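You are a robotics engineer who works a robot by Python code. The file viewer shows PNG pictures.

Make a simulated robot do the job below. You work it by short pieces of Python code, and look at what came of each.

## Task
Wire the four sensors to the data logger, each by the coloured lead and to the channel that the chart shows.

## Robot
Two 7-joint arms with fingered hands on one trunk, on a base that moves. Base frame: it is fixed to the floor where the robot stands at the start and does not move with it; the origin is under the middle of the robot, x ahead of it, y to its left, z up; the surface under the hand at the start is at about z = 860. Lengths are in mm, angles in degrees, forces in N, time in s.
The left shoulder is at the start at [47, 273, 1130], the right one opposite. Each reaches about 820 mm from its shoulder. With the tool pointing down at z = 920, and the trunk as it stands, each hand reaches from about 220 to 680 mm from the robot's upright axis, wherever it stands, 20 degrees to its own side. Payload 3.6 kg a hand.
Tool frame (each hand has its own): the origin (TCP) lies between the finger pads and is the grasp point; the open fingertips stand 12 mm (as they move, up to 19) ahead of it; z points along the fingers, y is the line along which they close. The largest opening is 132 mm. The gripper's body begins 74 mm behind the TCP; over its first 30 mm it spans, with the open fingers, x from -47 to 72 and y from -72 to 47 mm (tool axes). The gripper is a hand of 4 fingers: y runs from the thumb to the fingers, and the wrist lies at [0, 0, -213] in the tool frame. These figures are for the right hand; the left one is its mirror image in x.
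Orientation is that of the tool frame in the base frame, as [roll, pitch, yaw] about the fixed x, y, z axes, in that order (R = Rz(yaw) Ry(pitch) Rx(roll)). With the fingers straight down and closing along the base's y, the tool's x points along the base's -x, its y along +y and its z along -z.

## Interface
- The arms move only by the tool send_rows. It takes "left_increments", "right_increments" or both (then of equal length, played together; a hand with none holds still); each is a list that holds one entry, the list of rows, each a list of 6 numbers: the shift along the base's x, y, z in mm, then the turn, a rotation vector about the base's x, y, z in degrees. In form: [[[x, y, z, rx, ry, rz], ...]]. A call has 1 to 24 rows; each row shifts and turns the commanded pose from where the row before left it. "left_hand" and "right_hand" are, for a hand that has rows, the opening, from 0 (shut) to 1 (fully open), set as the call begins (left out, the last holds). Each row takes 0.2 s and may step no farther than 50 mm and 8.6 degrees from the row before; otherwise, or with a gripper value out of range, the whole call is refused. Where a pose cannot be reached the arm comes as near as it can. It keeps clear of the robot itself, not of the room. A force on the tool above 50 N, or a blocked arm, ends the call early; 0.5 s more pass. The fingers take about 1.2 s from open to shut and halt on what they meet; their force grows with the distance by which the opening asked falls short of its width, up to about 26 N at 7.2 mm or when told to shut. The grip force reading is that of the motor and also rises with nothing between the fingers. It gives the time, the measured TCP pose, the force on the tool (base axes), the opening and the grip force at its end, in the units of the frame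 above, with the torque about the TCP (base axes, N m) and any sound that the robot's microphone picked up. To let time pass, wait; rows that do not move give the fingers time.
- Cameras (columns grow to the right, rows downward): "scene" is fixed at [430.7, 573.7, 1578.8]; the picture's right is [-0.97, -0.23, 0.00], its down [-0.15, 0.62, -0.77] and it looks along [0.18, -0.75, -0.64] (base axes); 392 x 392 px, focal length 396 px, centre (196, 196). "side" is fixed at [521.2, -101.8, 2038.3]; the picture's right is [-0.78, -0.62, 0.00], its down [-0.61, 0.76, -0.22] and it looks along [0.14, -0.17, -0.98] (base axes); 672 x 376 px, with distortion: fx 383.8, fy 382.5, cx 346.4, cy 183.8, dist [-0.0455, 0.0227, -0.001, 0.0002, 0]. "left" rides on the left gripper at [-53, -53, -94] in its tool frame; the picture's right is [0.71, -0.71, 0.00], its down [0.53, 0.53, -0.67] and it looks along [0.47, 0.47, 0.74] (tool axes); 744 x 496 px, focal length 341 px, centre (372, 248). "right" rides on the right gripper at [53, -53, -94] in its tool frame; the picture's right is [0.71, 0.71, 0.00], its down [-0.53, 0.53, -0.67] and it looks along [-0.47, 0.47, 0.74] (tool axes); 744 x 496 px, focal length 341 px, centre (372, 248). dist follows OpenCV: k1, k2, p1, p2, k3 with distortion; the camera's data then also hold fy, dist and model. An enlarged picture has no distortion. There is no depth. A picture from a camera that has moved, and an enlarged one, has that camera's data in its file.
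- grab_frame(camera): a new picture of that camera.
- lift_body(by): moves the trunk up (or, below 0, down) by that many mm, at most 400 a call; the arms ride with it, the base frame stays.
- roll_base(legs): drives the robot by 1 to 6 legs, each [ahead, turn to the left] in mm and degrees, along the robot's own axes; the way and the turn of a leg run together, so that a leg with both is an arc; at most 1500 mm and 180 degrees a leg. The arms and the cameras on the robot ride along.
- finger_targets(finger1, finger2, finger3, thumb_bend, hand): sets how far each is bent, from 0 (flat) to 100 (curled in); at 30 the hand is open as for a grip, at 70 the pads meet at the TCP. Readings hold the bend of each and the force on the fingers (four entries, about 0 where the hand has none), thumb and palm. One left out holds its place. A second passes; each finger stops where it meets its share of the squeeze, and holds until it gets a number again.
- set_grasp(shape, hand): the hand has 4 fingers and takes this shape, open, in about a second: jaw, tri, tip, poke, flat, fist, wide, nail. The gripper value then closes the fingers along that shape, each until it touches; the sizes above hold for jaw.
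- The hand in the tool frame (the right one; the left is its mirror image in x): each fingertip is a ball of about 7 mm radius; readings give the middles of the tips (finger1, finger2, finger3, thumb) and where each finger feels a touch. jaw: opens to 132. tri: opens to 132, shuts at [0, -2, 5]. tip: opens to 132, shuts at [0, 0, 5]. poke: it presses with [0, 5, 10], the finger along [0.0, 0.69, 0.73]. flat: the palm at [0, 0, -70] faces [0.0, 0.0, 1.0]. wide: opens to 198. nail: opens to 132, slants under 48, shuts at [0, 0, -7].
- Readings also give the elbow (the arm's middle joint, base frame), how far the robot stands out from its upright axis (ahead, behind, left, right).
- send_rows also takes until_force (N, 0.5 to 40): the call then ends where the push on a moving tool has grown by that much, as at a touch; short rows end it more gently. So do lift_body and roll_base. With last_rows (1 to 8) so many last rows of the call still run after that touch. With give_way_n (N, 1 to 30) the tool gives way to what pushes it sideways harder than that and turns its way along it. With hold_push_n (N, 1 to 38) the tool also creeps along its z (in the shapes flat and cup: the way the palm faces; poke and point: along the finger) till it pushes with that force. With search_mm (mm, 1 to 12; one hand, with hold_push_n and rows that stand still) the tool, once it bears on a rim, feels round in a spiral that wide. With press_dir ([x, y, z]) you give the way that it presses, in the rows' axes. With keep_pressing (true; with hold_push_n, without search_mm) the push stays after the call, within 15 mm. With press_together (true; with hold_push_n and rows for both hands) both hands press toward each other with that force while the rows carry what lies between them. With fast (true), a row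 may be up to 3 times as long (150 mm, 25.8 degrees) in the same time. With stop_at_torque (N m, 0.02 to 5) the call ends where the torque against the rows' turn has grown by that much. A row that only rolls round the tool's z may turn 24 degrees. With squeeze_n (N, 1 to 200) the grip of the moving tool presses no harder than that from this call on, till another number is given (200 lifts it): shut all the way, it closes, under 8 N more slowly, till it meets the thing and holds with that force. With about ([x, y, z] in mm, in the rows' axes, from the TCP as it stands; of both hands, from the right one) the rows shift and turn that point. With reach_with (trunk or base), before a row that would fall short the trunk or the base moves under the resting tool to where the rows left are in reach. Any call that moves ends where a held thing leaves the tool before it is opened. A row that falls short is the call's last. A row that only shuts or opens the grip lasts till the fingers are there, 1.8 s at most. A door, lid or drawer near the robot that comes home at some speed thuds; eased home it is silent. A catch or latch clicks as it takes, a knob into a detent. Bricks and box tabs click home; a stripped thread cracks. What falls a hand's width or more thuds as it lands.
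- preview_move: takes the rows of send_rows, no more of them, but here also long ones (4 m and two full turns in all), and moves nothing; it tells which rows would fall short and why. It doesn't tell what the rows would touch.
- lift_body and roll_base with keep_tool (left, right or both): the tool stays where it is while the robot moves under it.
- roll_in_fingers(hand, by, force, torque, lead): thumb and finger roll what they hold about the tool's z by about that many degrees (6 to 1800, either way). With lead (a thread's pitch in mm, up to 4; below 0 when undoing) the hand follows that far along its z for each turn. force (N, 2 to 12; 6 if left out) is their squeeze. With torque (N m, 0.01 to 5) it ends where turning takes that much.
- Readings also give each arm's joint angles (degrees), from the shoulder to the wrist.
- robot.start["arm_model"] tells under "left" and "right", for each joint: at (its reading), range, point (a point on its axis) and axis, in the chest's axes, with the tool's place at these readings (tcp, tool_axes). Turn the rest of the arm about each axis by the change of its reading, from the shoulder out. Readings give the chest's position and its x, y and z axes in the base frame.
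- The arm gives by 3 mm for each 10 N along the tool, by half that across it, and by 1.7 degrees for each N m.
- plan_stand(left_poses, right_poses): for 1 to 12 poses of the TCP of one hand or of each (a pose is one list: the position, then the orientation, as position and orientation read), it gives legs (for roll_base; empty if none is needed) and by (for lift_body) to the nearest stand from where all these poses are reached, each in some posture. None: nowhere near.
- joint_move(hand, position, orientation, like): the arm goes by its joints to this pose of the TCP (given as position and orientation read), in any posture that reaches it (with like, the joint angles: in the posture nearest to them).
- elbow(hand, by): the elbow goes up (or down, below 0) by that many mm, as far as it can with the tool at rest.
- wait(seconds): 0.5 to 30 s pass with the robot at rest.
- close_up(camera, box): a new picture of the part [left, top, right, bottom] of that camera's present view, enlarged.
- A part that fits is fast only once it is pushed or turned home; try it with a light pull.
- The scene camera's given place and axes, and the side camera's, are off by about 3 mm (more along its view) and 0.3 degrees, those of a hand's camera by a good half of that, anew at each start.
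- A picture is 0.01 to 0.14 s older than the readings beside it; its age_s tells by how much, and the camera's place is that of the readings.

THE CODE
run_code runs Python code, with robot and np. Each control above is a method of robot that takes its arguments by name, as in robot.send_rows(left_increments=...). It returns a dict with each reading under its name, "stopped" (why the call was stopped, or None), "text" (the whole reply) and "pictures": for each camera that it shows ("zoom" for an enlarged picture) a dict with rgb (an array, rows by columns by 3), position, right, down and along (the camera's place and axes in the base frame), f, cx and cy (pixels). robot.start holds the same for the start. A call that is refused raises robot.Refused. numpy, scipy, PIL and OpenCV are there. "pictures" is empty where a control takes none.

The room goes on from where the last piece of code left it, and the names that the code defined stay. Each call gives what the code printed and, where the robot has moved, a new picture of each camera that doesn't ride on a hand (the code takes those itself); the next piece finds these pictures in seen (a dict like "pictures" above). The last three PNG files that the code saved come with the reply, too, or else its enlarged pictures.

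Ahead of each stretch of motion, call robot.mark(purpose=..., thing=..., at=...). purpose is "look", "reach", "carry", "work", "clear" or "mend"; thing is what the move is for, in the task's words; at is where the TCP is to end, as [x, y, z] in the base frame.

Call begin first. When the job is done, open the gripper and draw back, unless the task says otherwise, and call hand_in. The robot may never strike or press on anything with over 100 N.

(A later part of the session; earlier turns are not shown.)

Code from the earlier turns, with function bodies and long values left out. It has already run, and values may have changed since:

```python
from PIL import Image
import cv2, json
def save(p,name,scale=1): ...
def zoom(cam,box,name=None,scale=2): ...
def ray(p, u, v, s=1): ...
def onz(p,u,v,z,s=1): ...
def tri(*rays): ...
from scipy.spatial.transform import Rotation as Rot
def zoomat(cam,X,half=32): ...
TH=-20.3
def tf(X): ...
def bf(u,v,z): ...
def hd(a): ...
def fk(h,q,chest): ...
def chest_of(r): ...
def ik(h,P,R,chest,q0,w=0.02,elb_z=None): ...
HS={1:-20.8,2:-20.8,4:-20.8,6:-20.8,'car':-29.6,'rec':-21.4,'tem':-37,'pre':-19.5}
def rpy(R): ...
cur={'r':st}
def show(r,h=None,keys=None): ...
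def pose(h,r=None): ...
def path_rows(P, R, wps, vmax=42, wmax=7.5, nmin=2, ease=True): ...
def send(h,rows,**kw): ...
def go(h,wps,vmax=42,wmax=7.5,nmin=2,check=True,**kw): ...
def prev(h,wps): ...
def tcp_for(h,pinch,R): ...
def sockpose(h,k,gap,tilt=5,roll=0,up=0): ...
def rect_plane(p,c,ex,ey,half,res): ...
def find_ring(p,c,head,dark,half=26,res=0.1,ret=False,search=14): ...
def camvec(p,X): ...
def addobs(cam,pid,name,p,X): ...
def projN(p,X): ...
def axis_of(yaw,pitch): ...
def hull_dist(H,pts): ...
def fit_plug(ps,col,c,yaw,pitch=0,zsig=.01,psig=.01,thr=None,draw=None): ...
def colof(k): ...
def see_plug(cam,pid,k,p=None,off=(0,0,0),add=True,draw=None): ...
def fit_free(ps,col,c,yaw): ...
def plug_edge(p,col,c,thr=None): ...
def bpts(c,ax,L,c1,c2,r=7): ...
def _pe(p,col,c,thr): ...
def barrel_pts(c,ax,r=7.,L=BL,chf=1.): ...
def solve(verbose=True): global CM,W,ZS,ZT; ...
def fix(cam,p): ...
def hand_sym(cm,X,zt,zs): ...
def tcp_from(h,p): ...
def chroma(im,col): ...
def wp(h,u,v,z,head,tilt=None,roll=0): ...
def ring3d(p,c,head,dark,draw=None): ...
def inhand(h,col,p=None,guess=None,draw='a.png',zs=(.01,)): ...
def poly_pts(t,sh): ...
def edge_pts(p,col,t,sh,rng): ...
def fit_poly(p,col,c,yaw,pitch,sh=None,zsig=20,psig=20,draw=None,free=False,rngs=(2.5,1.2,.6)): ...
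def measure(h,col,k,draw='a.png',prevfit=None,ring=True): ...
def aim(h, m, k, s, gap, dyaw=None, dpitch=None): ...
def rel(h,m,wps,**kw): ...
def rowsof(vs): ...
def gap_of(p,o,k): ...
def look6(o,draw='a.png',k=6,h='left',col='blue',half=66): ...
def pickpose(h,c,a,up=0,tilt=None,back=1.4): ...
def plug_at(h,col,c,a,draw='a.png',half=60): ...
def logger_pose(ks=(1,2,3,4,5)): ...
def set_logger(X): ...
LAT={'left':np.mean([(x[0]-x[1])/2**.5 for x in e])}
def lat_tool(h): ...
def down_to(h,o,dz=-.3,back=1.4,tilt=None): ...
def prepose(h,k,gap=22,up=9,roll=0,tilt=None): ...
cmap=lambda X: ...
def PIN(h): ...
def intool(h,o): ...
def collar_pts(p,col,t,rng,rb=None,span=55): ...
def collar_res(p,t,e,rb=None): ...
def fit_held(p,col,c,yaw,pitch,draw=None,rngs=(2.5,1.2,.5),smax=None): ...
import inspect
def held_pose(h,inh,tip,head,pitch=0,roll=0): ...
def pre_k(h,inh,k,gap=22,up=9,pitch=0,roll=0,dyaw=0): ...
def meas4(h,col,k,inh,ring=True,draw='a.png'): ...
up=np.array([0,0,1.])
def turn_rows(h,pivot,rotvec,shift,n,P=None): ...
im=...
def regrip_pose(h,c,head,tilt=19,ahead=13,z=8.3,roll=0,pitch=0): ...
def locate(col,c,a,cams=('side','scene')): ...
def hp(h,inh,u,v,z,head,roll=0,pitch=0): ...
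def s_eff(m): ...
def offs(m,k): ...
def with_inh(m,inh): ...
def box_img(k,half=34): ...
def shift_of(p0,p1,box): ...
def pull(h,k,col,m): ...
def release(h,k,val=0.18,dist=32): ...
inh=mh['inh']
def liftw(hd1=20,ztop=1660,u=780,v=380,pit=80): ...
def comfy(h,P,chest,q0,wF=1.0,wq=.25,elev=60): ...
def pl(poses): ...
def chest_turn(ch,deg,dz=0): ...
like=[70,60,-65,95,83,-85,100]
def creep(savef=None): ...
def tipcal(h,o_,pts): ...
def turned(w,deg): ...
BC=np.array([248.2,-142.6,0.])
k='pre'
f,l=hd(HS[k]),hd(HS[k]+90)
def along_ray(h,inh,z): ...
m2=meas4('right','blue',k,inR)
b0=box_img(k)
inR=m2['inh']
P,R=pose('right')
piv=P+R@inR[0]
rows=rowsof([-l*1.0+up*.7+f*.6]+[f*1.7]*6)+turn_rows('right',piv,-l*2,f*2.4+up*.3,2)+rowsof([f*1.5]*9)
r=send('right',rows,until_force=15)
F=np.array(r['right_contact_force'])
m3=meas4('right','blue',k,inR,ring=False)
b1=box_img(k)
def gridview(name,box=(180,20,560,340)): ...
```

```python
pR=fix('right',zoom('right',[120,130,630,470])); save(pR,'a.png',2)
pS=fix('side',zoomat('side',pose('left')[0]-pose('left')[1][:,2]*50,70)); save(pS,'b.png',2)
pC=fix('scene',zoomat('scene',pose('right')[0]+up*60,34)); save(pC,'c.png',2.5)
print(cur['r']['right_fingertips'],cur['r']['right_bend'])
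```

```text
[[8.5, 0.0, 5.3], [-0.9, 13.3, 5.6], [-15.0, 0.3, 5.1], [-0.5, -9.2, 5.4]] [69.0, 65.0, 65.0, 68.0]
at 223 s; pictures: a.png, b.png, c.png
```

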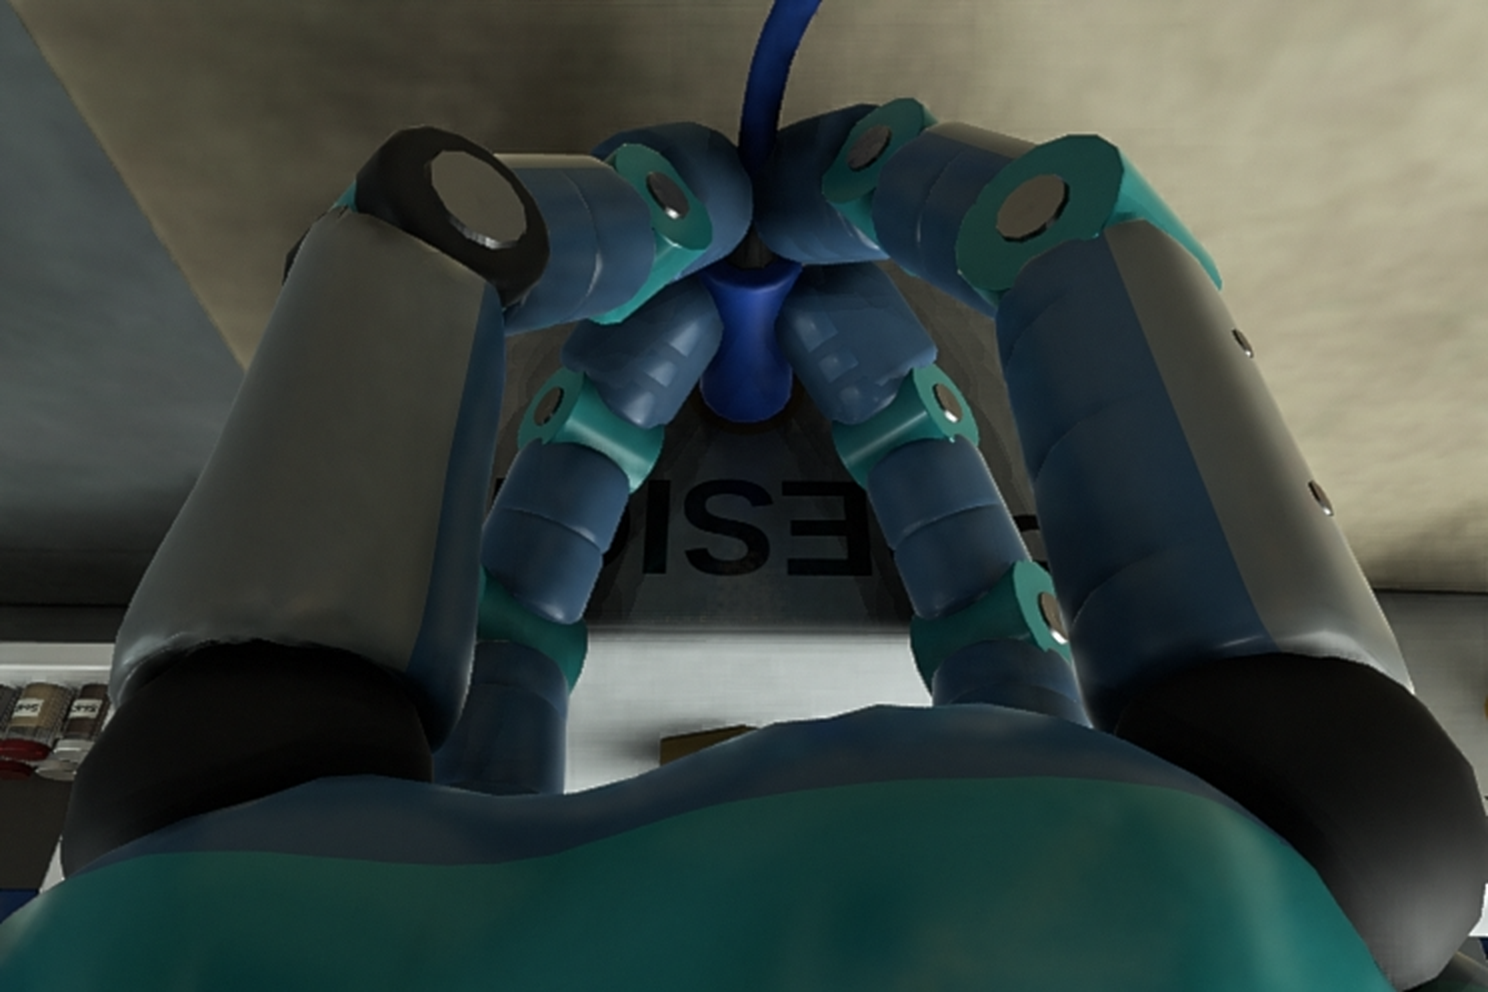

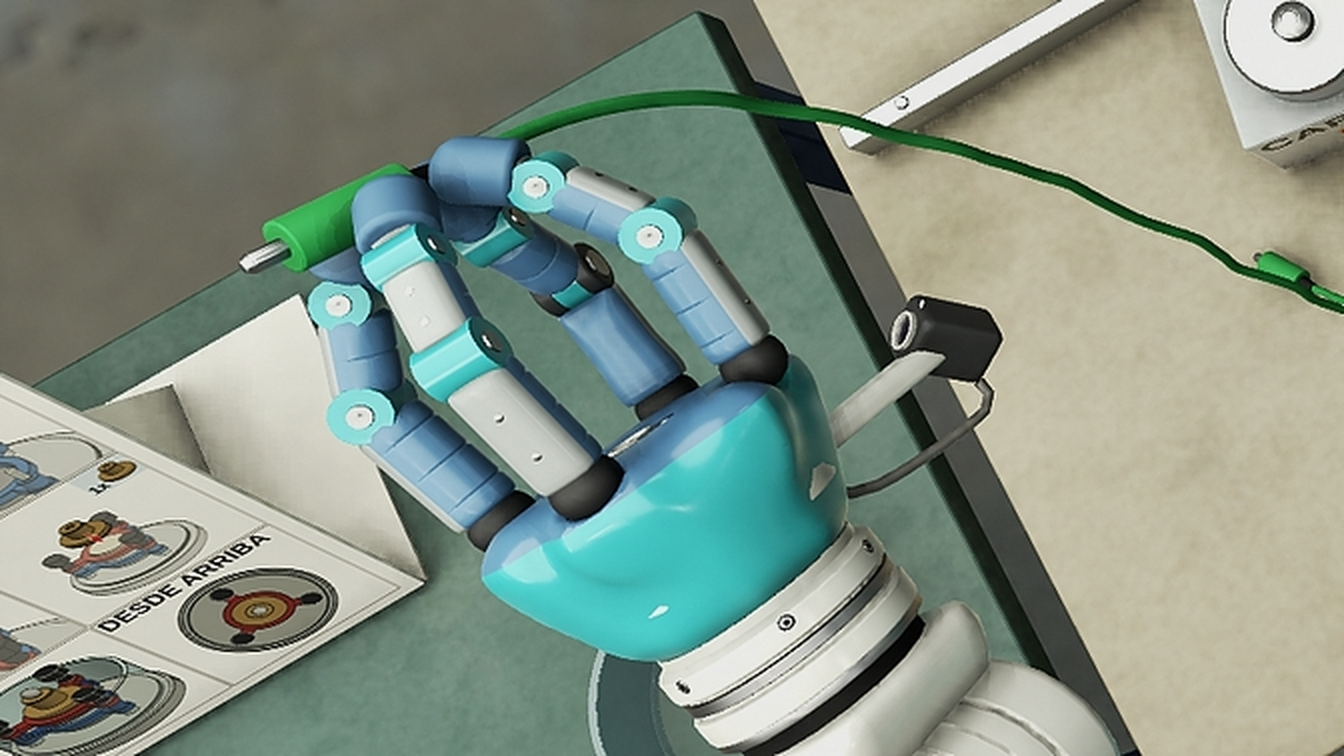

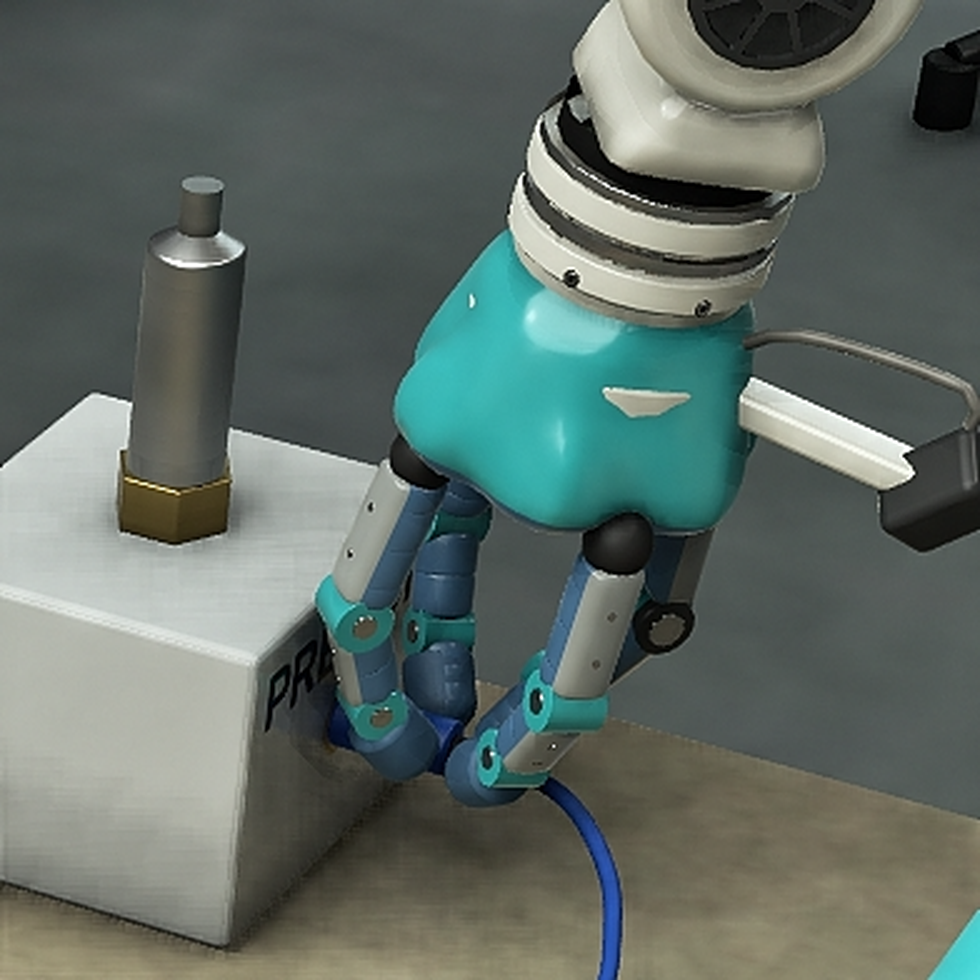

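```python
P,R=tcp_from('right',pR)
def hit(u,v,axis,val):
    o0,d=ray(pR,u/2,v/2,1); a=(o0-P)@R; d=d@R; return (a+d*(val-a[axis])/d[axis]).round(1)
for w in(8,9.5):
    print(w,'thumb PIP',hit(478,197,0,w+1),'DIP',hit(668,195,0,w),'| f1 PIP',hit(1033,207,1,-w),'DIP',hit(870,148,1,-w),'| f2 DIP',hit(946,401,0,w),'PIP',hit(1052,617,0,w),'| f3 DIP',hit(547,405,1,-w))
    print('   f1 PIP disc edge',hit(1095,138,1,-w+1),hit(960,270,1,-w+1),'f1 DIP',hit(915,100,1,-w+1),hit(826,195,1,-w+1))
# triangulate with the scene picture
for n,a,b in(('f1 PIP?',(1033,207),None),):pass
pT=fix('side',zoom('side',[405,25,505,145])); save(pT,'a.png',2.4); print(np.asarray(pT['rgb']).shape)
pU=fix('scene',zoom('scene',[185,50,285,150])); save(pU,'b.png',2.6)
```

```text
8 thumb PIP [  9.  -37.7 -29.5] DIP [  8.  -18.5  -7.6] | f1 PIP [ 38.8  -8.  -30.9] DIP [26.  -8.  -7.2] | f2 DIP [ 8.  29.6 -3.4] PIP [  8.   43.1 -29. ] | f3 DIP [-25.6  -8.   -7. ]
   f1 PIP disc edge [ 44.8  -7.  -26.8] [ 31.3  -7.  -30.9] f1 DIP [31.5 -7.  -3.4] [19.3 -7.  -7.4]
9.5 thumb PIP [ 10.5 -38.2 -31.7] DIP [  9.5 -19.7 -10.5] | f1 PIP [ 39.2  -9.5 -32.9] DIP [ 26.9  -9.5 -10.1] | f2 DIP [ 9.5 26.8 -6.4] PIP [  9.5  39.9 -31.2] | f3 DIP [-23.   -9.5  -9.8]
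   f1 PIP disc edge [ 45.   -8.5 -28.9] [ 32.   -8.5 -32.9] f1 DIP [32.2 -8.5 -6.3] [ 20.4  -8.5 -10.1]
(378, 672, 3)
at 223 s; pictures: a.png, b.png
```

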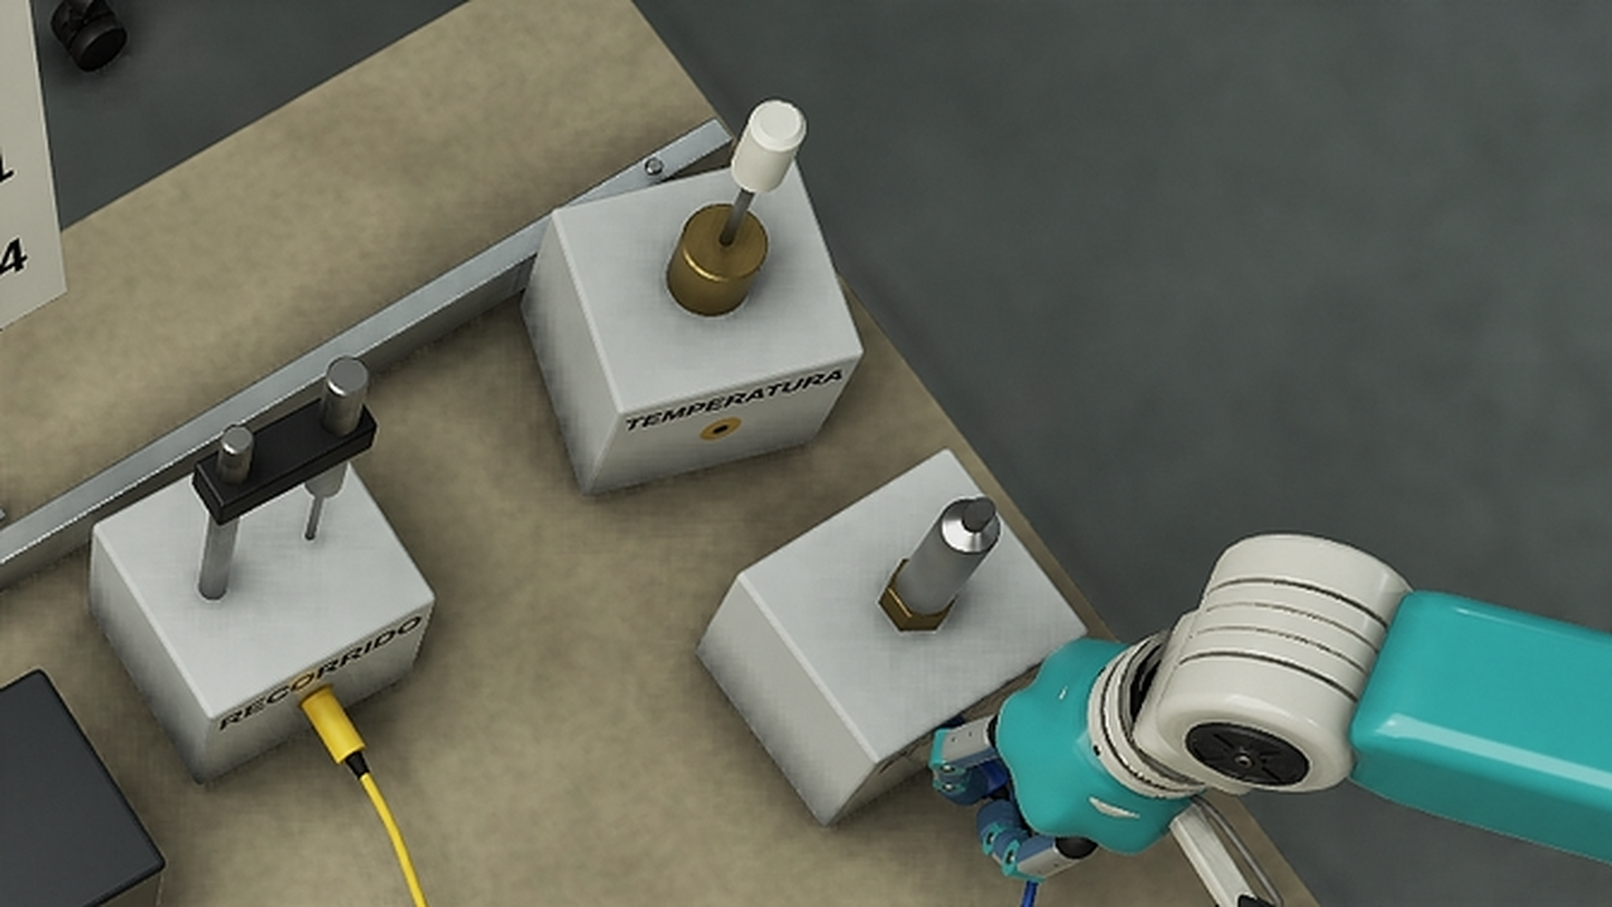

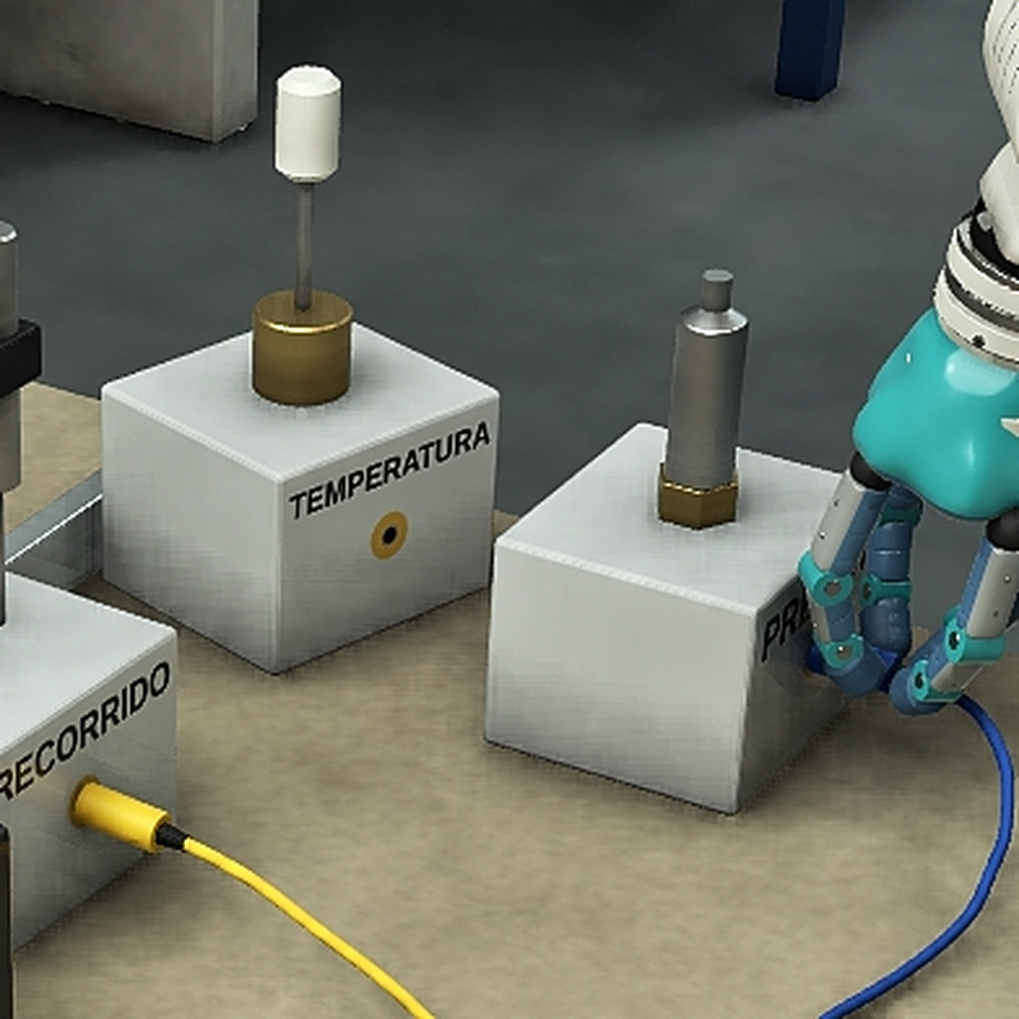

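```python
def T2(a,b):
    X,e=tri(ray(pT,a[0]/2.4,a[1]/2.4,1),ray(pU,b[0]/2.6,b[1]/2.6,1)); return X,np.round(e,2)
C={}
for n,a,b in(('Tfl',(620,413),(281,480)),('Tfr',(862,350),(499,392)),('Tbl',(554,211),(103,388)),('Pbl',(740,575),(497,542)),('Pbr',(948,449),(641,423)),('Pfl',(876,763),(755,611)),('Rfr',(434,600),(176,630)),('Ppost',(978,515),(717,275)),('Tpost',(776,123),(309,72))):
    C[n],e=T2(a,b); d=C[n]-W['tem']; print(n,C[n],e,tf(C[n]).round(1),'out %.1f left %.1f up %.1f'%(-d@hd(HS['tem']),d@hd(HS['tem']+90),d[2]))
d=C['Tfl']-C['Tfr']; print('tem heading',np.degrees(np.arctan2(d[1],d[0]))-90)
for n,px,z in(('Rfl',(210,715),939),('Rp1',(212,592),939),('Rp2',(310,536),939),('bar',(222,522),1030),('bar2',(376,428),1040),('top1',(236,437),1062),('top2',(346,374),1070)): print(n,tf(onz(pT,px[0]/2.4,px[1]/2.4,z)).round())
```

```text
Tfl [ 683.59 -721.94  938.31] [0.36 0.36] [ 891.6 -439.9  938.3] out -0.1 left 54.2 up 38.8
Tfr [ 620.38 -809.73  938.39] [0.42 0.42] [ 862.8 -544.2  938.4] out -2.5 left -53.9 up 38.9
Tbl [ 762.04 -781.29  938.07] [0.1 0.1] [ 985.8 -468.4  938.1] out -98.5 left 54.1 up 38.5
Pbl [ 601.56 -693.61  937.65] [0.03 0.03] [ 804.8 -441.8  937.6] out 82.4 left 27.5 up 38.1
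Pbr [ 565.97 -794.17  939.1 ] [0.24 0.24] [ 806.3 -548.5  939.1] out 50.3 left -74.2 up 39.6
Pfl [ 509.46 -659.41  939.82] [0.16 0.16] [ 706.6 -441.7  939.8] out 176.6 left -0.6 up 40.3
Rfr [ 694.38 -604.23  939.22] [0.05 0.05] [ 860.9 -325.8  939.2] out 62.1 left 154.7 up 39.7
Ppost [ 537.82 -723.12 1027.07] [0.09 0.09] [ 755.3 -491.6 1027.1] out 115.6 left -34.4 up 127.5
Tpost [ 690.9  -791.97 1057.08] [0.42 0.42] [ 922.8 -503.1 1057.1] out -48.1 left 2.7 up 157.6
tem heading -35.75587671267734
Rfl [ 866. -219.  939.]
Rp1 [ 912. -249.  939.]
Rp2 [ 912. -297.  939.]
bar [ 902. -240. 1030.]
bar2 [ 901. -308. 1040.]
top1 [ 917. -252. 1062.]
top2 [ 914. -298. 1070.]
at 223 s; pictures: none, as the robot has not moved
```

```python
def hand_spheres(h='right',opn=0.):
    S=[];sx=1 if h=='right' else -1
    for n,d,rear,rad in(('f1',(1,0),1,8),('th',(0,-1),1,9),('f2',(0,1),0,8),('f3',(-1,0),0,8)):
        J=np.array([(8.5,5),(24,-8),(38.8,-31),(35,-70)] if rear else [(14.5,5),(27.5,-6),(41.5,-30),(35,-70)],float)
        if opn: e=opn-J[0,0]; J[:,0]+=e*np.array([1,.65,.4,0])
        for i in range(3):
            for s in np.linspace(0,1,8):
                r_,z=J[i]*(1-s)+J[i+1]*s; S.append((n,d[0]*r_*sx,d[1]*r_,z,(7.3 if i==0 and s<.5 else rad)+(1.5 if i==1 and s==1 else 0)))
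    for z,r_ in((-84,47),(-100,46),(-116,41),(-135,38),(-155,38),(-180,42)):
        for a in np.radians(np.arange(0,360,20)): S.append(('body',(r_-10)*np.cos(a),(r_-10)*np.sin(a),z,10))
    S.append(('wrist',0,0,-213,56))
    for s in np.linspace(0,1,5): S.append(('cam',(32+26*s)*sx,-32-26*s,-104,8))
    S.append(('cam',58*sx,-58,-104,21))
    return np.array([s[0] for s in S]),np.array([s[1:] for s in S],float)
def sd_box(X,c,head,half):
    d=X-c; q=np.abs(np.stack([d@hd(head),d@hd(head+90),d[:,2]],1))-half
    return np.linalg.norm(np.maximum(q,0),axis=1)+np.minimum(q.max(1),0)
def sd_cyl(X,c,r_,z1):
    q=np.stack([np.linalg.norm((X-c)[:,:2],axis=1)-r_,X[:,2]-z1],1); return np.linalg.norm(np.maximum(q,0),axis=1)+np.minimum(q.max(1),0)
HS['tem']=-36.3
OBS={'T':lambda X:sd_box(X,W['tem']+hd(HS['tem'])*49.5,HS['tem'],np.array([49.5,54,39.7])),
 'P':lambda X:sd_box(X,bf(756.3,-495.3,899.5),-19.6,np.array([49.5,53.6,39.7])),
 'R':lambda X:sd_box(X,W['rec']+hd(HS['rec'])*49.5,HS['rec'],np.array([49.5,54,39.7])),
 'Ppost':lambda X:sd_cyl(X,bf(755.5,-493,0),15,1027),'Tpost':lambda X:sd_cyl(X,bf(923,-504,0),19,1057),
 'Rpost':lambda X:sd_box(X,bf(912,-274,1005),HS['rec'],np.array([12,38,66])),
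 'yplug':lambda X:sd_box(X,W['rec']-hd(HS['rec'])*30,HS['rec'],np.array([30,7,7])),'table':lambda X:X[:,2]-860}
def clear(w,h='right',opn=0.,top=4):
    N,S=hand_spheres(h,opn); X=w[0]+S[:,:3]@w[1].T; out=[]
    for n,fn in OBS.items():
        d=fn(X)-S[:,3]; i=d.argmin(); out.append((round(float(d[i]),1),n,str(N[i])))
    return sorted(out)[:top]
def mkinh(ahead=14,z=10.2,tilt=7,h='right'):
    Ft=np.array([1 if h=='left' else -1,1,0])/2**.5; return Ft*ahead+lat_tool(h)*LAT[h]+np.array([0,0,z]),Ft*np.cos(np.radians(tilt))+np.array([0,0,np.sin(np.radians(tilt))])
print('check pre',clear(pose('right')))
for tilt in(7,12):
  for roll in(0,30,40,50,60,70):
    i_=mkinh(tilt=tilt); print(tilt,roll,'gap2',clear(pre_k('right',i_,'tem',2,0,roll=roll),top=2),'home',clear(pre_k('right',i_,'tem',-9.5,0,roll=roll),top=3))
```

```text
check pre [(1.6, 'P', 'f3'), (34.4, 'table', 'f1'), (37.7, 'Ppost', 'body'), (155.7, 'T', 'f3')]
7 0 gap2 [(-15.1, 'P', 'th'), (3.0, 'Ppost', 'cam')] home [(-7.8, 'P', 'th'), (-3.8, 'T', 'f2'), (-1.7, 'Ppost', 'cam')]
7 30 gap2 [(-7.6, 'P', 'th'), (7.3, 'T', 'f2')] home [(-4.2, 'T', 'f2'), (0.2, 'P', 'th'), (23.2, 'Rpost', 'wrist')]
7 40 gap2 [(-5.6, 'P', 'th'), (0.8, 'Rpost', 'wrist')] home [(-6.9, 'Rpost', 'wrist'), (-4.2, 'T', 'f2'), (2.4, 'P', 'th')]
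7 50 gap2 [(-13.2, 'Rpost', 'wrist'), (-4.5, 'P', 'th')] home [(-24.1, 'Rpost', 'wrist'), (-4.2, 'T', 'f2'), (4.1, 'P', 'th')]
7 60 gap2 [(-19.0, 'Rpost', 'wrist'), (-4.8, 'P', 'th')] home [(-30.1, 'Rpost', 'wrist'), (-4.2, 'T', 'f2'), (5.6, 'P', 'th')]
7 70 gap2 [(-23.2, 'Rpost', 'wrist'), (-19.2, 'R', 'wrist')] home [(-34.3, 'Rpost', 'wrist'), (-19.2, 'R', 'wrist'), (-4.2, 'T', 'f2')]
12 0 gap2 [(-18.5, 'P', 'th'), (1.0, 'Ppost', 'body')] home [(-10.6, 'P', 'th'), (-0.1, 'T', 'f2'), (1.5, 'Ppost', 'cam')]
12 30 gap2 [(-10.4, 'P', 'th'), (10.9, 'T', 'f2')] home [(-4.5, 'P', 'th'), (-0.6, 'T', 'f2'), (29.5, 'Tpost', 'f3')]
12 40 gap2 [(-9.1, 'P', 'th'), (10.9, 'T', 'f2')] home [(-2.2, 'P', 'th'), (-0.6, 'T', 'f2'), (8.3, 'Rpost', 'wrist')]
12 50 gap2 [(-8.5, 'P', 'th'), (6.0, 'Rpost', 'wrist')] home [(-5.1, 'Rpost', 'wrist'), (-0.6, 'T', 'f2'), (-0.3, 'P', 'th')]
12 60 gap2 [(-9.1, 'P', 'th'), (0.4, 'Rpost', 'wrist')] home [(-10.7, 'Rpost', 'wrist'), (-0.6, 'T', 'f2'), (1.5, 'P', 'th')]
12 70 gap2 [(-17.9, 'R', 'wrist'), (-7.6, 'P', 'th')] home [(-20.6, 'R', 'wrist'), (-14.9, 'Rpost', 'wrist'), (-0.6, 'T', 'f2')]
at 223 s; pictures: none, as the robot has not moved
```

```python
from scipy.optimize import minimize
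ch=chest_of(cur['r']); NS,SS=hand_spheres('right'); keep=NS!='wrist'; NS,SS=NS[keep],SS[keep]
def wrist_pts(q,chest):
    p,r_,pts=fk('right',q,chest); w=p-r_[:,2]*213; fa=w-pts[3]; fa/=np.linalg.norm(fa); ax=np.cross(fa,r_[:,2]); ax/=np.linalg.norm(ax); b=np.cross(ax,fa)
    X=[w+ax*s+28*(np.cos(a)*fa+np.sin(a)*b) for s in(-32,0,32) for a in np.radians(np.arange(0,360,30))]
    X+=[w-fa*d+ax*s+b*t for d in(40,80,120,160,200,240) for s in(-26,26) for t in(-24,24)]
    return np.array(X),10
def tem_pose(i_,gap,roll,dyaw=0,pitch=0): return pre_k('right',i_,'tem',gap,0,pitch=pitch,roll=roll,dyaw=dyaw)
def fclear(w,keys=('T','P')):
    X=w[0]+SS[:,:3]@w[1].T; return [float((OBS[n](X)-SS[:,3]).min()) for n in keys]
for roll in(35,42,48,54):
  for th in(7,12):
    w=tem_pose(mkinh(tilt=th),-9.5,roll); 
    for dturn in(0,-13):
        c2=(BC+Rot.from_rotvec([0,0,np.radians(dturn)]).apply(ch[0]-BC),Rot.from_rotvec([0,0,np.radians(dturn)]).as_matrix()@ch[1])
        qq,e=ik('right',w[0],w[1],c2,[80,50,-80,70,64,-100,0]); X,r_=wrist_pts(qq,c2)
        print(roll,th,dturn,qq.round(),round(e,1),{n:round(float(OBS[n](X).min()-r_)) for n in('Rpost','R','Ppost')})
cone={3:14,1:12,0:10,-2:6,-3.5:4,-5:2,-9.5:2}
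for roll in(42,50):
  for a,th in((14,7),(12,7),(14,10),(12,11),(16,7)):
    i_=mkinh(ahead=a,tilt=th); s=''
    for g,cn in cone.items():
        best=max((min(fclear(tem_pose(i_,g,roll,cn*np.cos(t),cn*np.sin(t)))),round(np.degrees(t))) for t in np.radians(np.arange(0,360,20)))
        s+=' | %.1f: %.1f@%d'%(g,best[0],best[1])
    print(roll,a,th,s)
```

```text
35 7 0 [  80.   59.  -78.   76.   67. -104.    3.] 0.0 {'Rpost': 26, 'R': 93, 'Ppost': 61}
35 7 -13 [ 87.  33. -81.  48.  63. -99. -10.] 0.0 {'Rpost': 18, 'R': 93, 'Ppost': 71}
35 12 0 [  79.   62.  -79.   82.   64. -102.    6.] 0.0 {'Rpost': 37, 'R': 92, 'Ppost': 59}
35 12 -13 [ 86.  37. -81.  58.  61. -97.  -5.] 0.0 {'Rpost': 38, 'R': 91, 'Ppost': 68}
42 7 0 [  81.   56.  -82.   74.   64. -108.    4.] 0.0 {'Rpost': 7, 'R': 75, 'Ppost': 59}
42 7 -13 [  88.   29.  -84.   44.   60. -101.  -10.] 0.0 {'Rpost': 8, 'R': 73, 'Ppost': 81}
42 12 0 [  80.   59.  -82.   80.   61. -105.    6.] 0.0 {'Rpost': 20, 'R': 73, 'Ppost': 60}
42 12 -13 [  87.   34.  -84.   55.   58. -100.   -5.] 0.0 {'Rpost': 23, 'R': 72, 'Ppost': 75}
48 7 0 [  82.   53.  -85.   71.   61. -110.    3.] 0.0 {'Rpost': -4, 'R': 57, 'Ppost': 61}
48 7 -13 [  88.   25.  -87.   39.   58. -102.  -11.] 0.0 {'Rpost': -3, 'R': 57, 'Ppost': 90}
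48 12 0 [  81.   56.  -85.   78.   58. -108.    6.] 0.0 {'Rpost': 4, 'R': 56, 'Ppost': 60}
48 12 -13 [  88.   30.  -87.   51.   56. -102.   -6.] 0.0 {'Rpost': 11, 'R': 55, 'Ppost': 83}
54 7 0 [  82.   50.  -88.   69.   59. -113.    3.] 0.0 {'Rpost': -16, 'R': 39, 'Ppost': 64}
54 7 -13 [  88.   20.  -90.   33.   55. -103.  -13.] 0.0 {'Rpost': -13, 'R': 39, 'Ppost': 102}
54 12 0 [  82.   52.  -88.   76.   56. -111.    6.] 0.0 {'Rpost': -2, 'R': 38, 'Ppost': 63}
54 12 -13 [  88.   26.  -90.   47.   53. -103.   -7.] 0.0 {'Rpost': 0, 'R': 36, 'Ppost': 91}
42 14 7  | 3.0: 3.3@280 | 1.0: 2.7@280 | 0.0: 3.1@280 | -2.0: 2.8@280 | -3.5: 2.4@300 | -5.0: 0.7@300 | -9.5: -2.5@20
42 12 7  | 3.0: 1.4@280 | 1.0: 1.8@300 | 0.0: 2.0@300 | -2.0: 2.7@320 | -3.5: 1.8@320 | -5.0: -0.0@0 | -9.5: -4.5@20
42 14 10  | 3.0: 4.9@260 | 1.0: 4.2@280 | 0.0: 4.0@280 | -2.0: 2.2@260 | -3.5: 1.2@260 | -5.0: -0.8@260 | -9.5: -0.6@340
42 12 11  | 3.0: 3.6@280 | 1.0: 3.1@280 | 0.0: 3.4@280 | -2.0: 2.7@280 | -3.5: 1.3@280 | -5.0: -0.2@260 | -9.5: -1.5@20
42 16 7  | 3.0: 4.8@260 | 1.0: 4.7@280 | 0.0: 4.1@280 | -2.0: 2.8@260 | -3.5: 1.9@260 | -5.0: 0.6@260 | -9.5: -0.5@20
50 14 7  | 3.0: 3.4@280 | 1.0: 2.9@280 | 0.0: 3.1@280 | -2.0: 3.7@300 | -3.5: 3.1@300 | -5.0: 1.3@320 | -9.5: -2.5@0
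50 12 7  | 3.0: 1.5@280 | 1.0: 2.3@300 | 0.0: 2.4@300 | -2.0: 3.3@320 | -3.5: 2.2@320 | -5.0: 0.0@0 | -9.5: -4.5@0
50 14 10  | 3.0: 4.5@260 | 1.0: 4.0@260 | 0.0: 4.6@280 | -2.0: 3.6@260 | -3.5: 2.0@260 | -5.0: 0.2@260 | -9.5: -0.3@0
50 12 11  | 3.0: 3.2@260 | 1.0: 3.2@280 | 0.0: 3.5@280 | -2.0: 3.8@280 | -3.5: 2.1@280 | -5.0: 0.7@280 | -9.5: -1.5@0
50 16 7  | 3.0: 4.6@260 | 1.0: 4.6@280 | 0.0: 4.9@280 | -2.0: 3.7@260 | -3.5: 2.7@260 | -5.0: 1.4@260 | -9.5: -0.5@0
at 223 s; pictures: none, as the robot has not moved
```

```python
qL=np.array(cur['r']['left_joint angles']); c2=(ch[0]+up*150,ch[1])
for tgt in [(720,-320,1690),(705,-330,1690)]:
  for wF in (0,.6):
    o_=comfy('left',bf(*tgt),c2,qL,wF); print(tgt,wF,o_[0].round(),'F',o_[3],'z',o_[4],'elbow',o_[5],'err',np.linalg.norm(o_[1]-bf(*tgt)).round(1))
for tgt in [(720,-320,1620),(700,-120,1510),(690,45,1350)]:
    o_=comfy('left',bf(*tgt),c2,qL,.3); print(tgt,o_[0].round(),'F',o_[3],'z',o_[4],'elbow',o_[5],'err',np.linalg.norm(o_[1]-bf(*tgt)).round(1))
w=pre_k('left',inh,4,22,9); print(ik('left',w[0],w[1],c2,[90,50,-85,100,-90,77,-110]))
w=pickpose('right',bf(740,-350,866.7),-110); print(ik('right',w[0],w[1],c2,like))
w=tem_pose(mkinh(),-9.5,42); print(ik('right',w[0],w[1],c2,[80,50,-80,70,64,-100,0]))
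P,R=pose('right'); print(clear((P-R[:,2]*32-f*7,R),opn=24.5), clear((P-R[:,2]*32-f*7+up*80,R),opn=24.5))
```

```text
(720, -320, 1690) 0 [ 139.    4.  -58.   39. -139.   19. -124.] F (63, 51) z (-55, 21) elbow [ 513.   78. 1470.] err 1.3
(720, -320, 1690) 0.6 [ 140.    5.  -61.   39. -139.   19. -130.] F (75, 59) z (-54, 21) elbow [ 509.   79. 1475.] err 1.3
(705, -330, 1690) 0 [ 140.    4.  -58.   40. -139.   19. -124.] F (63, 52) z (-56, 21) elbow [ 509.   74. 1472.] err 1.2
(705, -330, 1690) 0.6 [ 141.    4.  -61.   40. -139.   19. -129.] F (73, 59) z (-56, 21) elbow [ 505.   75. 1476.] err 1.3
(720, -320, 1620) [ 133.   10.  -61.   57. -139.   26. -125.] F (56, 59) z (-56, 13) elbow [ 543.  113. 1460.] err 0.7
(700, -120, 1510) [ 115.   48.  -61.  112. -137.   36. -124.] F (42, 66) z (-56, 3) elbow [ 564.  337. 1431.] err 0.1
(690, 45, 1350) [ 113.   64.  -60.  122.  -90.   72. -137.] F (8, 40) z (-32, -43) elbow [ 521.  408. 1428.] err 0.4
(array([  87.73,   15.29,  -92.74,   77.13, -100.53,   67.43, -146.51]), np.float64(0.012788465468380993))
(array([ 57.64,  59.04, -73.61, 100.21,  70.16, -77.59, 103.39]), np.float64(0.004117297901951552))
(array([ 69.07,  44.36, -85.44,  59.12,  58.19, -93.48,   6.7 ]), np.float64(0.0032177323526146988))
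[(18.5, 'P', 'f3'), (50.5, 'Ppost', 'body'), (63.8, 'table', 'f1'), (169.0, 'T', 'f3')] [(53.7, 'Ppost', 'f2'), (76.3, 'P', 'f3'), (143.8, 'table', 'f1'), (192.9, 'T', 'f3')]
at 223 s; pictures: none, as the robot has not moved
```

```python
r=release('right',k,val=.27); show(r,'right',['position','contact_force','finger forces'])
save(zoomat('right',W[k]-f*10,80),'a.png')
robot.mark(purpose='mend',thing='green lead: bring its far plug back to the sensors',at=[float(x) for x in bf(690,45,1350)])
r=robot.lift_body(by=150); show(r,'left',['position','orientation','contact_force','finger forces','joint angles']); print(r['right_position'],r['chest position'],r['chest axes'])
def far_plug(c0,half=40,names=('b.png','c.png')):
    out=[]
    for cam,n in zip(('side','scene'),names):
        p=fix(cam,zoomat(cam,c0,half)); save(p,n,1.5); out.append(p)
    return out
pp=far_plug(bf(780,310,930))
```

```text
t 224.7 stopped None
  > left_touch: [[-7.4, -1.7, 7.1], [3.3, 13.4, 8.9], [12.6, 2.8, 9.5], [-2.0, -5.3, 6.2]]
  > right joints allow a turn about the tool's z of: [180.0, -150.0]
   position [442.4, -696.8, 939.5]
   contact_force [-0.1, 0.5, 0.4]
   finger forces [0.1, 0.0, 0.1, 0.0, 0.0, 0.0]
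t 227.1 stopped None
  > left_touch: [[-7.5, -2.0, 7.2], [3.2, 13.1, 9.0], [12.2, 3.4, 9.1], [-2.1, -4.8, 6.6]]
   position [836.5, 72.6, 1689.1]
   orientation [65.1, -3.2, 73.8]
   contact_force [0.2, -0.7, -1.7]
   finger forces [8.2, 13.2, 12.1, 0.0, 9.9, 0.1]
   joint angles [96.1, 84.1, -36.8, 98.4, -140.8, 48.3, -130.9]
[444.0, -696.8, 1088.4] [249.1, -146.0, 1248.6] [[0.957, -0.2899, -0.0072], [0.2899, 0.9571, 0.0001], [0.0069, -0.0022, 1.0]]
at 228 s; pictures: scene, side, a.png, b.png, c.png
```

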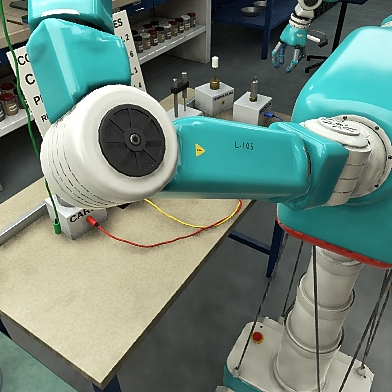

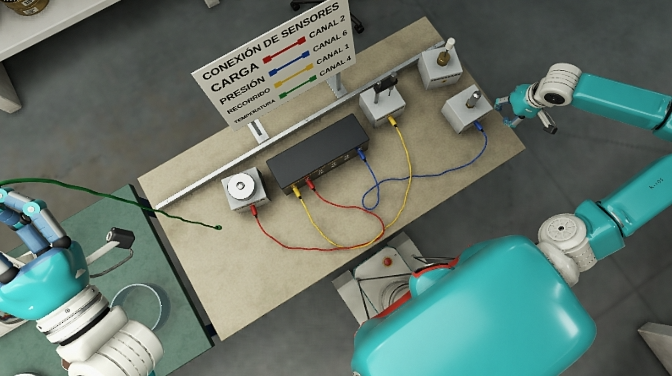

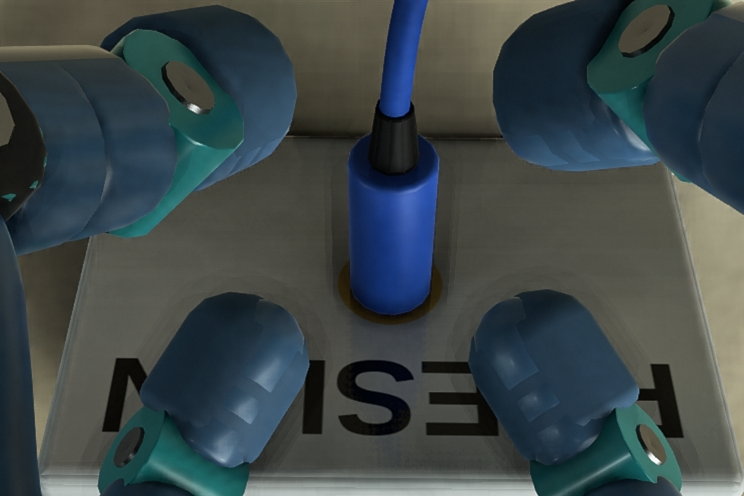

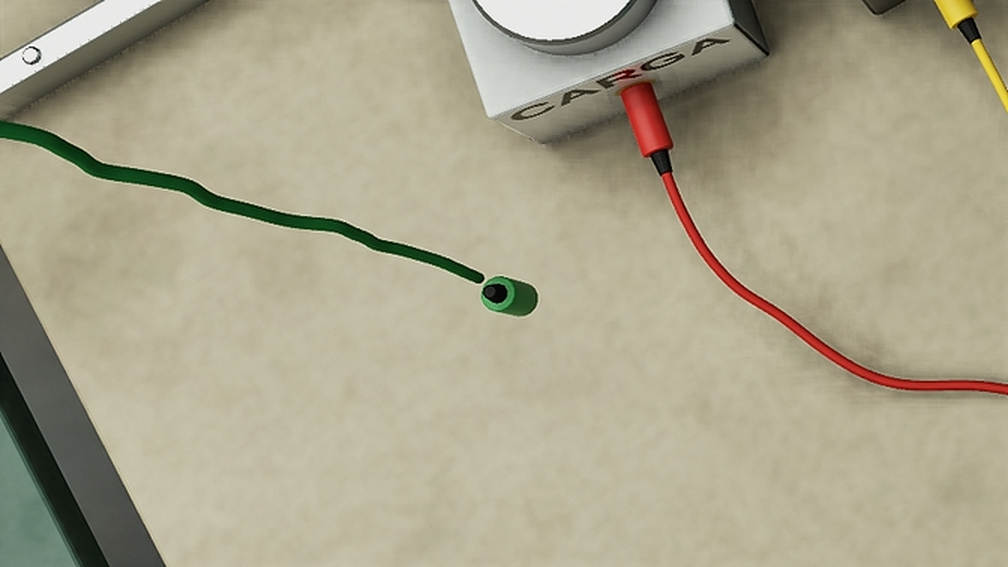

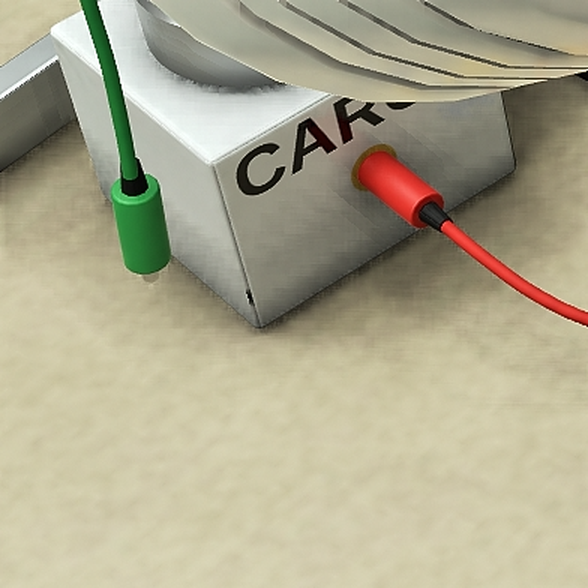

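```python
def green_px(p):
    a=np.asarray(p['rgb']).astype(np.float32); g=chroma(a,'green'); m=((g>.12)).astype(np.uint8)
    d=cv2.distanceTransform(m,cv2.DIST_L2,5); d=cv2.GaussianBlur(d,(0,0),1.5); iy,ix=np.unravel_index(d.argmax(),d.shape); return ix+.5,iy+.5,float(d.max())
tr=[]
for i in range(16):
    r_=robot.close_up(camera='side',box=[190,195,300,260]); p=fix('side',r_['pictures']['zoom']); u,v,d=green_px(p); tr.append((r_['text'][:60].replace('\n',' '),tf(onz(p,u,v,945)).round()))
for t in tr: print(t)
print(r_.keys(),r_['pictures']['zoom'].keys())
ch=chest_of(cur['r']); qL=np.array(cur['r']['left_joint angles'])
o_=comfy('left',bf(712,-315,1690),ch,qL,.3); print(o_[0].round(),o_[3],o_[4]); RB=o_[2]
print(prev('left',[(bf(712,-315,1690),RB),(bf(712,-315,1620),RB)]))
```

```text
('5.72 times; it has an f, cx and cy of its own', array([797., 338., 945.]))
('5.72 times; it has an f, cx and cy of its own', array([782., 334., 945.]))
('5.72 times; it has an f, cx and cy of its own', array([773., 327., 945.]))
('5.72 times; it has an f, cx and cy of its own', array([766., 321., 945.]))
('5.72 times; it has an f, cx and cy of its own', array([764., 317., 945.]))
('5.72 times; it has an f, cx and cy of its own', array([767., 316., 945.]))
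('5.72 times; it has an f, cx and cy of its own', array([774., 316., 945.]))
('5.72 times; it has an f, cx and cy of its own', array([785., 320., 945.]))
('5.72 times; it has an f, cx and cy of its own', array([795., 325., 945.]))
('5.72 times; it has an f, cx and cy of its own', array([805., 333., 945.]))
('5.72 times; it has an f, cx and cy of its own', array([806., 337., 945.]))
('5.72 times; it has an f, cx and cy of its own', array([803., 338., 945.]))
('5.72 times; it has an f, cx and cy of its own', array([796., 337., 945.]))
('5.72 times; it has an f, cx and cy of its own', array([786., 334., 945.]))
('5.72 times; it has an f, cx and cy of its own', array([776., 329., 945.]))
('5.72 times; it has an f, cx and cy of its own', array([767., 321., 945.]))
dict_keys(['stopped', 'text', '5.72 times; it has an f, cx and cy of its own', 'pictures']) dict_keys(['position', 'right', 'down', 'along', 'f', 'cx', 'cy', 'age_s', 'rgb'])
[ 133.    4.  -49.   42. -139.   21. -137.] (67, 55) (-55, 21)
left hand would fall short: row 2 (row 2: the arm would meet the robot's body; short by 11.0 mm and 0.0 degrees; the last pose is in reach with the trunk moved by 100.0 mm; with reach_with the robot looks for a place from which the rows are in reach)
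at 234 s; pictures: scene, side, 864_zoom.png, 865_zoom.png, 866_zoom.png
```

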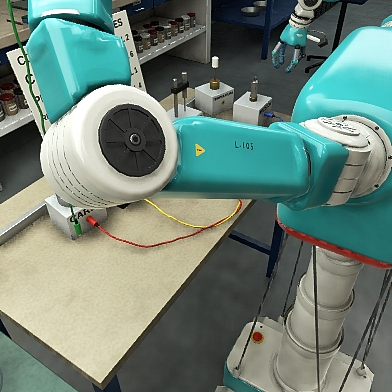

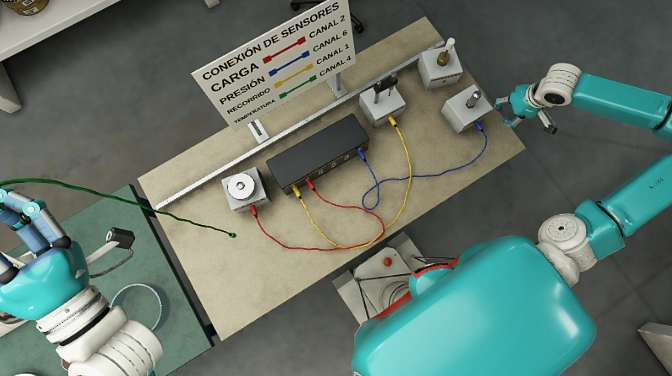

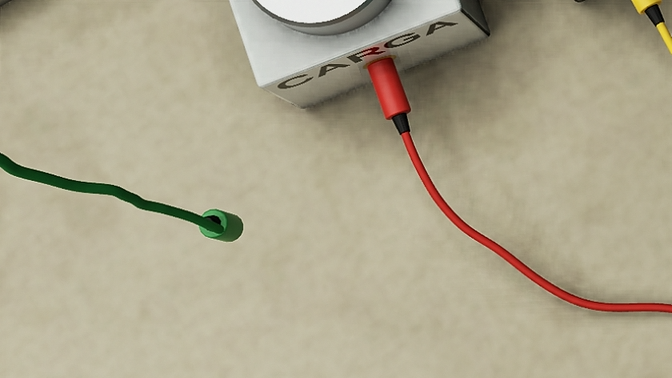

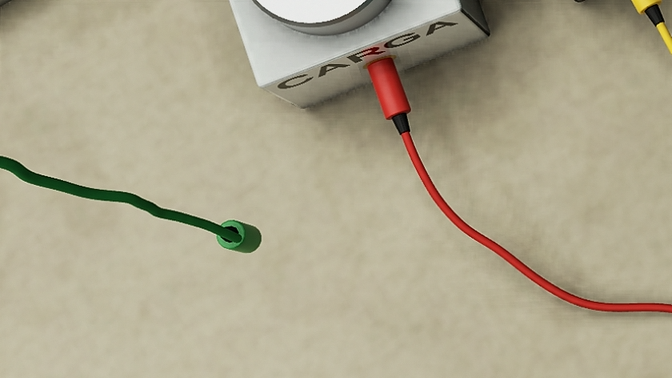

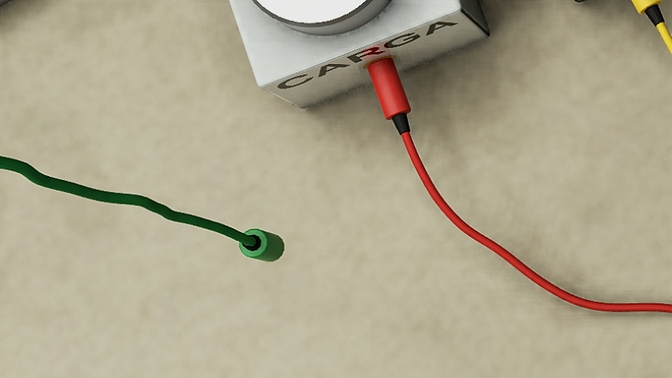

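```python
def R_from(h,zh,ze,spin=0):
    z=axis_of(zh+TH,ze); F=up-z*z[2]; F/=np.linalg.norm(F); F=Rot.from_rotvec(z*np.radians(spin)).apply(F)
    Ft=np.array([1 if h=='left' else -1,1,0])/np.sqrt(2); zt=np.array([0,0,1.])
    return np.column_stack([F,np.cross(z,F),z])@np.column_stack([Ft,np.cross(zt,Ft),zt]).T
def Fdir(R_,h='left'):
    F=R_@(np.array([1 if h=='left' else -1,1,0])/2**.5); return round(np.degrees(np.arctan2(F[1],F[0]))-TH),round(np.degrees(np.arcsin(F[2])))
for zh in(-60,-72,-85):
  for ze in(10,20):
    for spin in(-30,):
        Rb=R_from('left',zh,ze,spin); qq,e=ik('left',bf(750,-325,1690),Rb,ch,o_[0])
        print(zh,ze,spin,Fdir(Rb),qq.round(),round(e,1),prev('left',[(bf(750,-325,1690),Rb),(bf(750,-325,1615),Rb)])[:130])
```

```text
-60 10 -30 (47, 59) [ 139.    1.  -60.   26.  -90.   18. -172.] 24.9 left hand would fall short: row 1, 2 (row 1: the arm would meet the robot's body; short by 48.0 mm and 4.0 degrees; the last pose 
-60 20 -30 (61, 54) [ 138.   -1.  -62.   23.  -90.    8. -172.] 12.4 left hand would fall short: row 1, 2 (row 1: the arm would meet the robot's body; short by 36.0 mm and 3.0 degrees; no clear postu
-72 10 -30 (35, 59) [ 134.    5.  -57.   34.  -90.   14. -172.] 44.5 left hand would fall short: row 1, 2 (row 1: the arm would meet the robot's body; short by 58.0 mm and 6.0 degrees; the last pose 
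-72 20 -30 (49, 54) [ 140.   -3.  -87.   11. -152.  -20.  -80.] 18.9 left hand would fall short: row 1, 2 (row 1: the arm would meet the robot's body; short by 45.0 mm and 5.0 degrees; the last pose 
-85 10 -30 (22, 59) [ 130.    6.  -54.   41.  -90.   10. -172.] 70.5 left hand would fall short: row 1, 2 (row 1: the arm would meet the robot's body; short by 81.0 mm and 10.0 degrees; no clear post
-85 20 -30 (36, 54) [ 137.   -2.  -86.   11. -142.  -29.  -87.] 35.9 left hand would fall short: row 1, 2 (row 1: the arm would meet the robot's body; short by 67.0 mm and 8.0 degrees; no clear postu
at 241 s; pictures: scene, side
```

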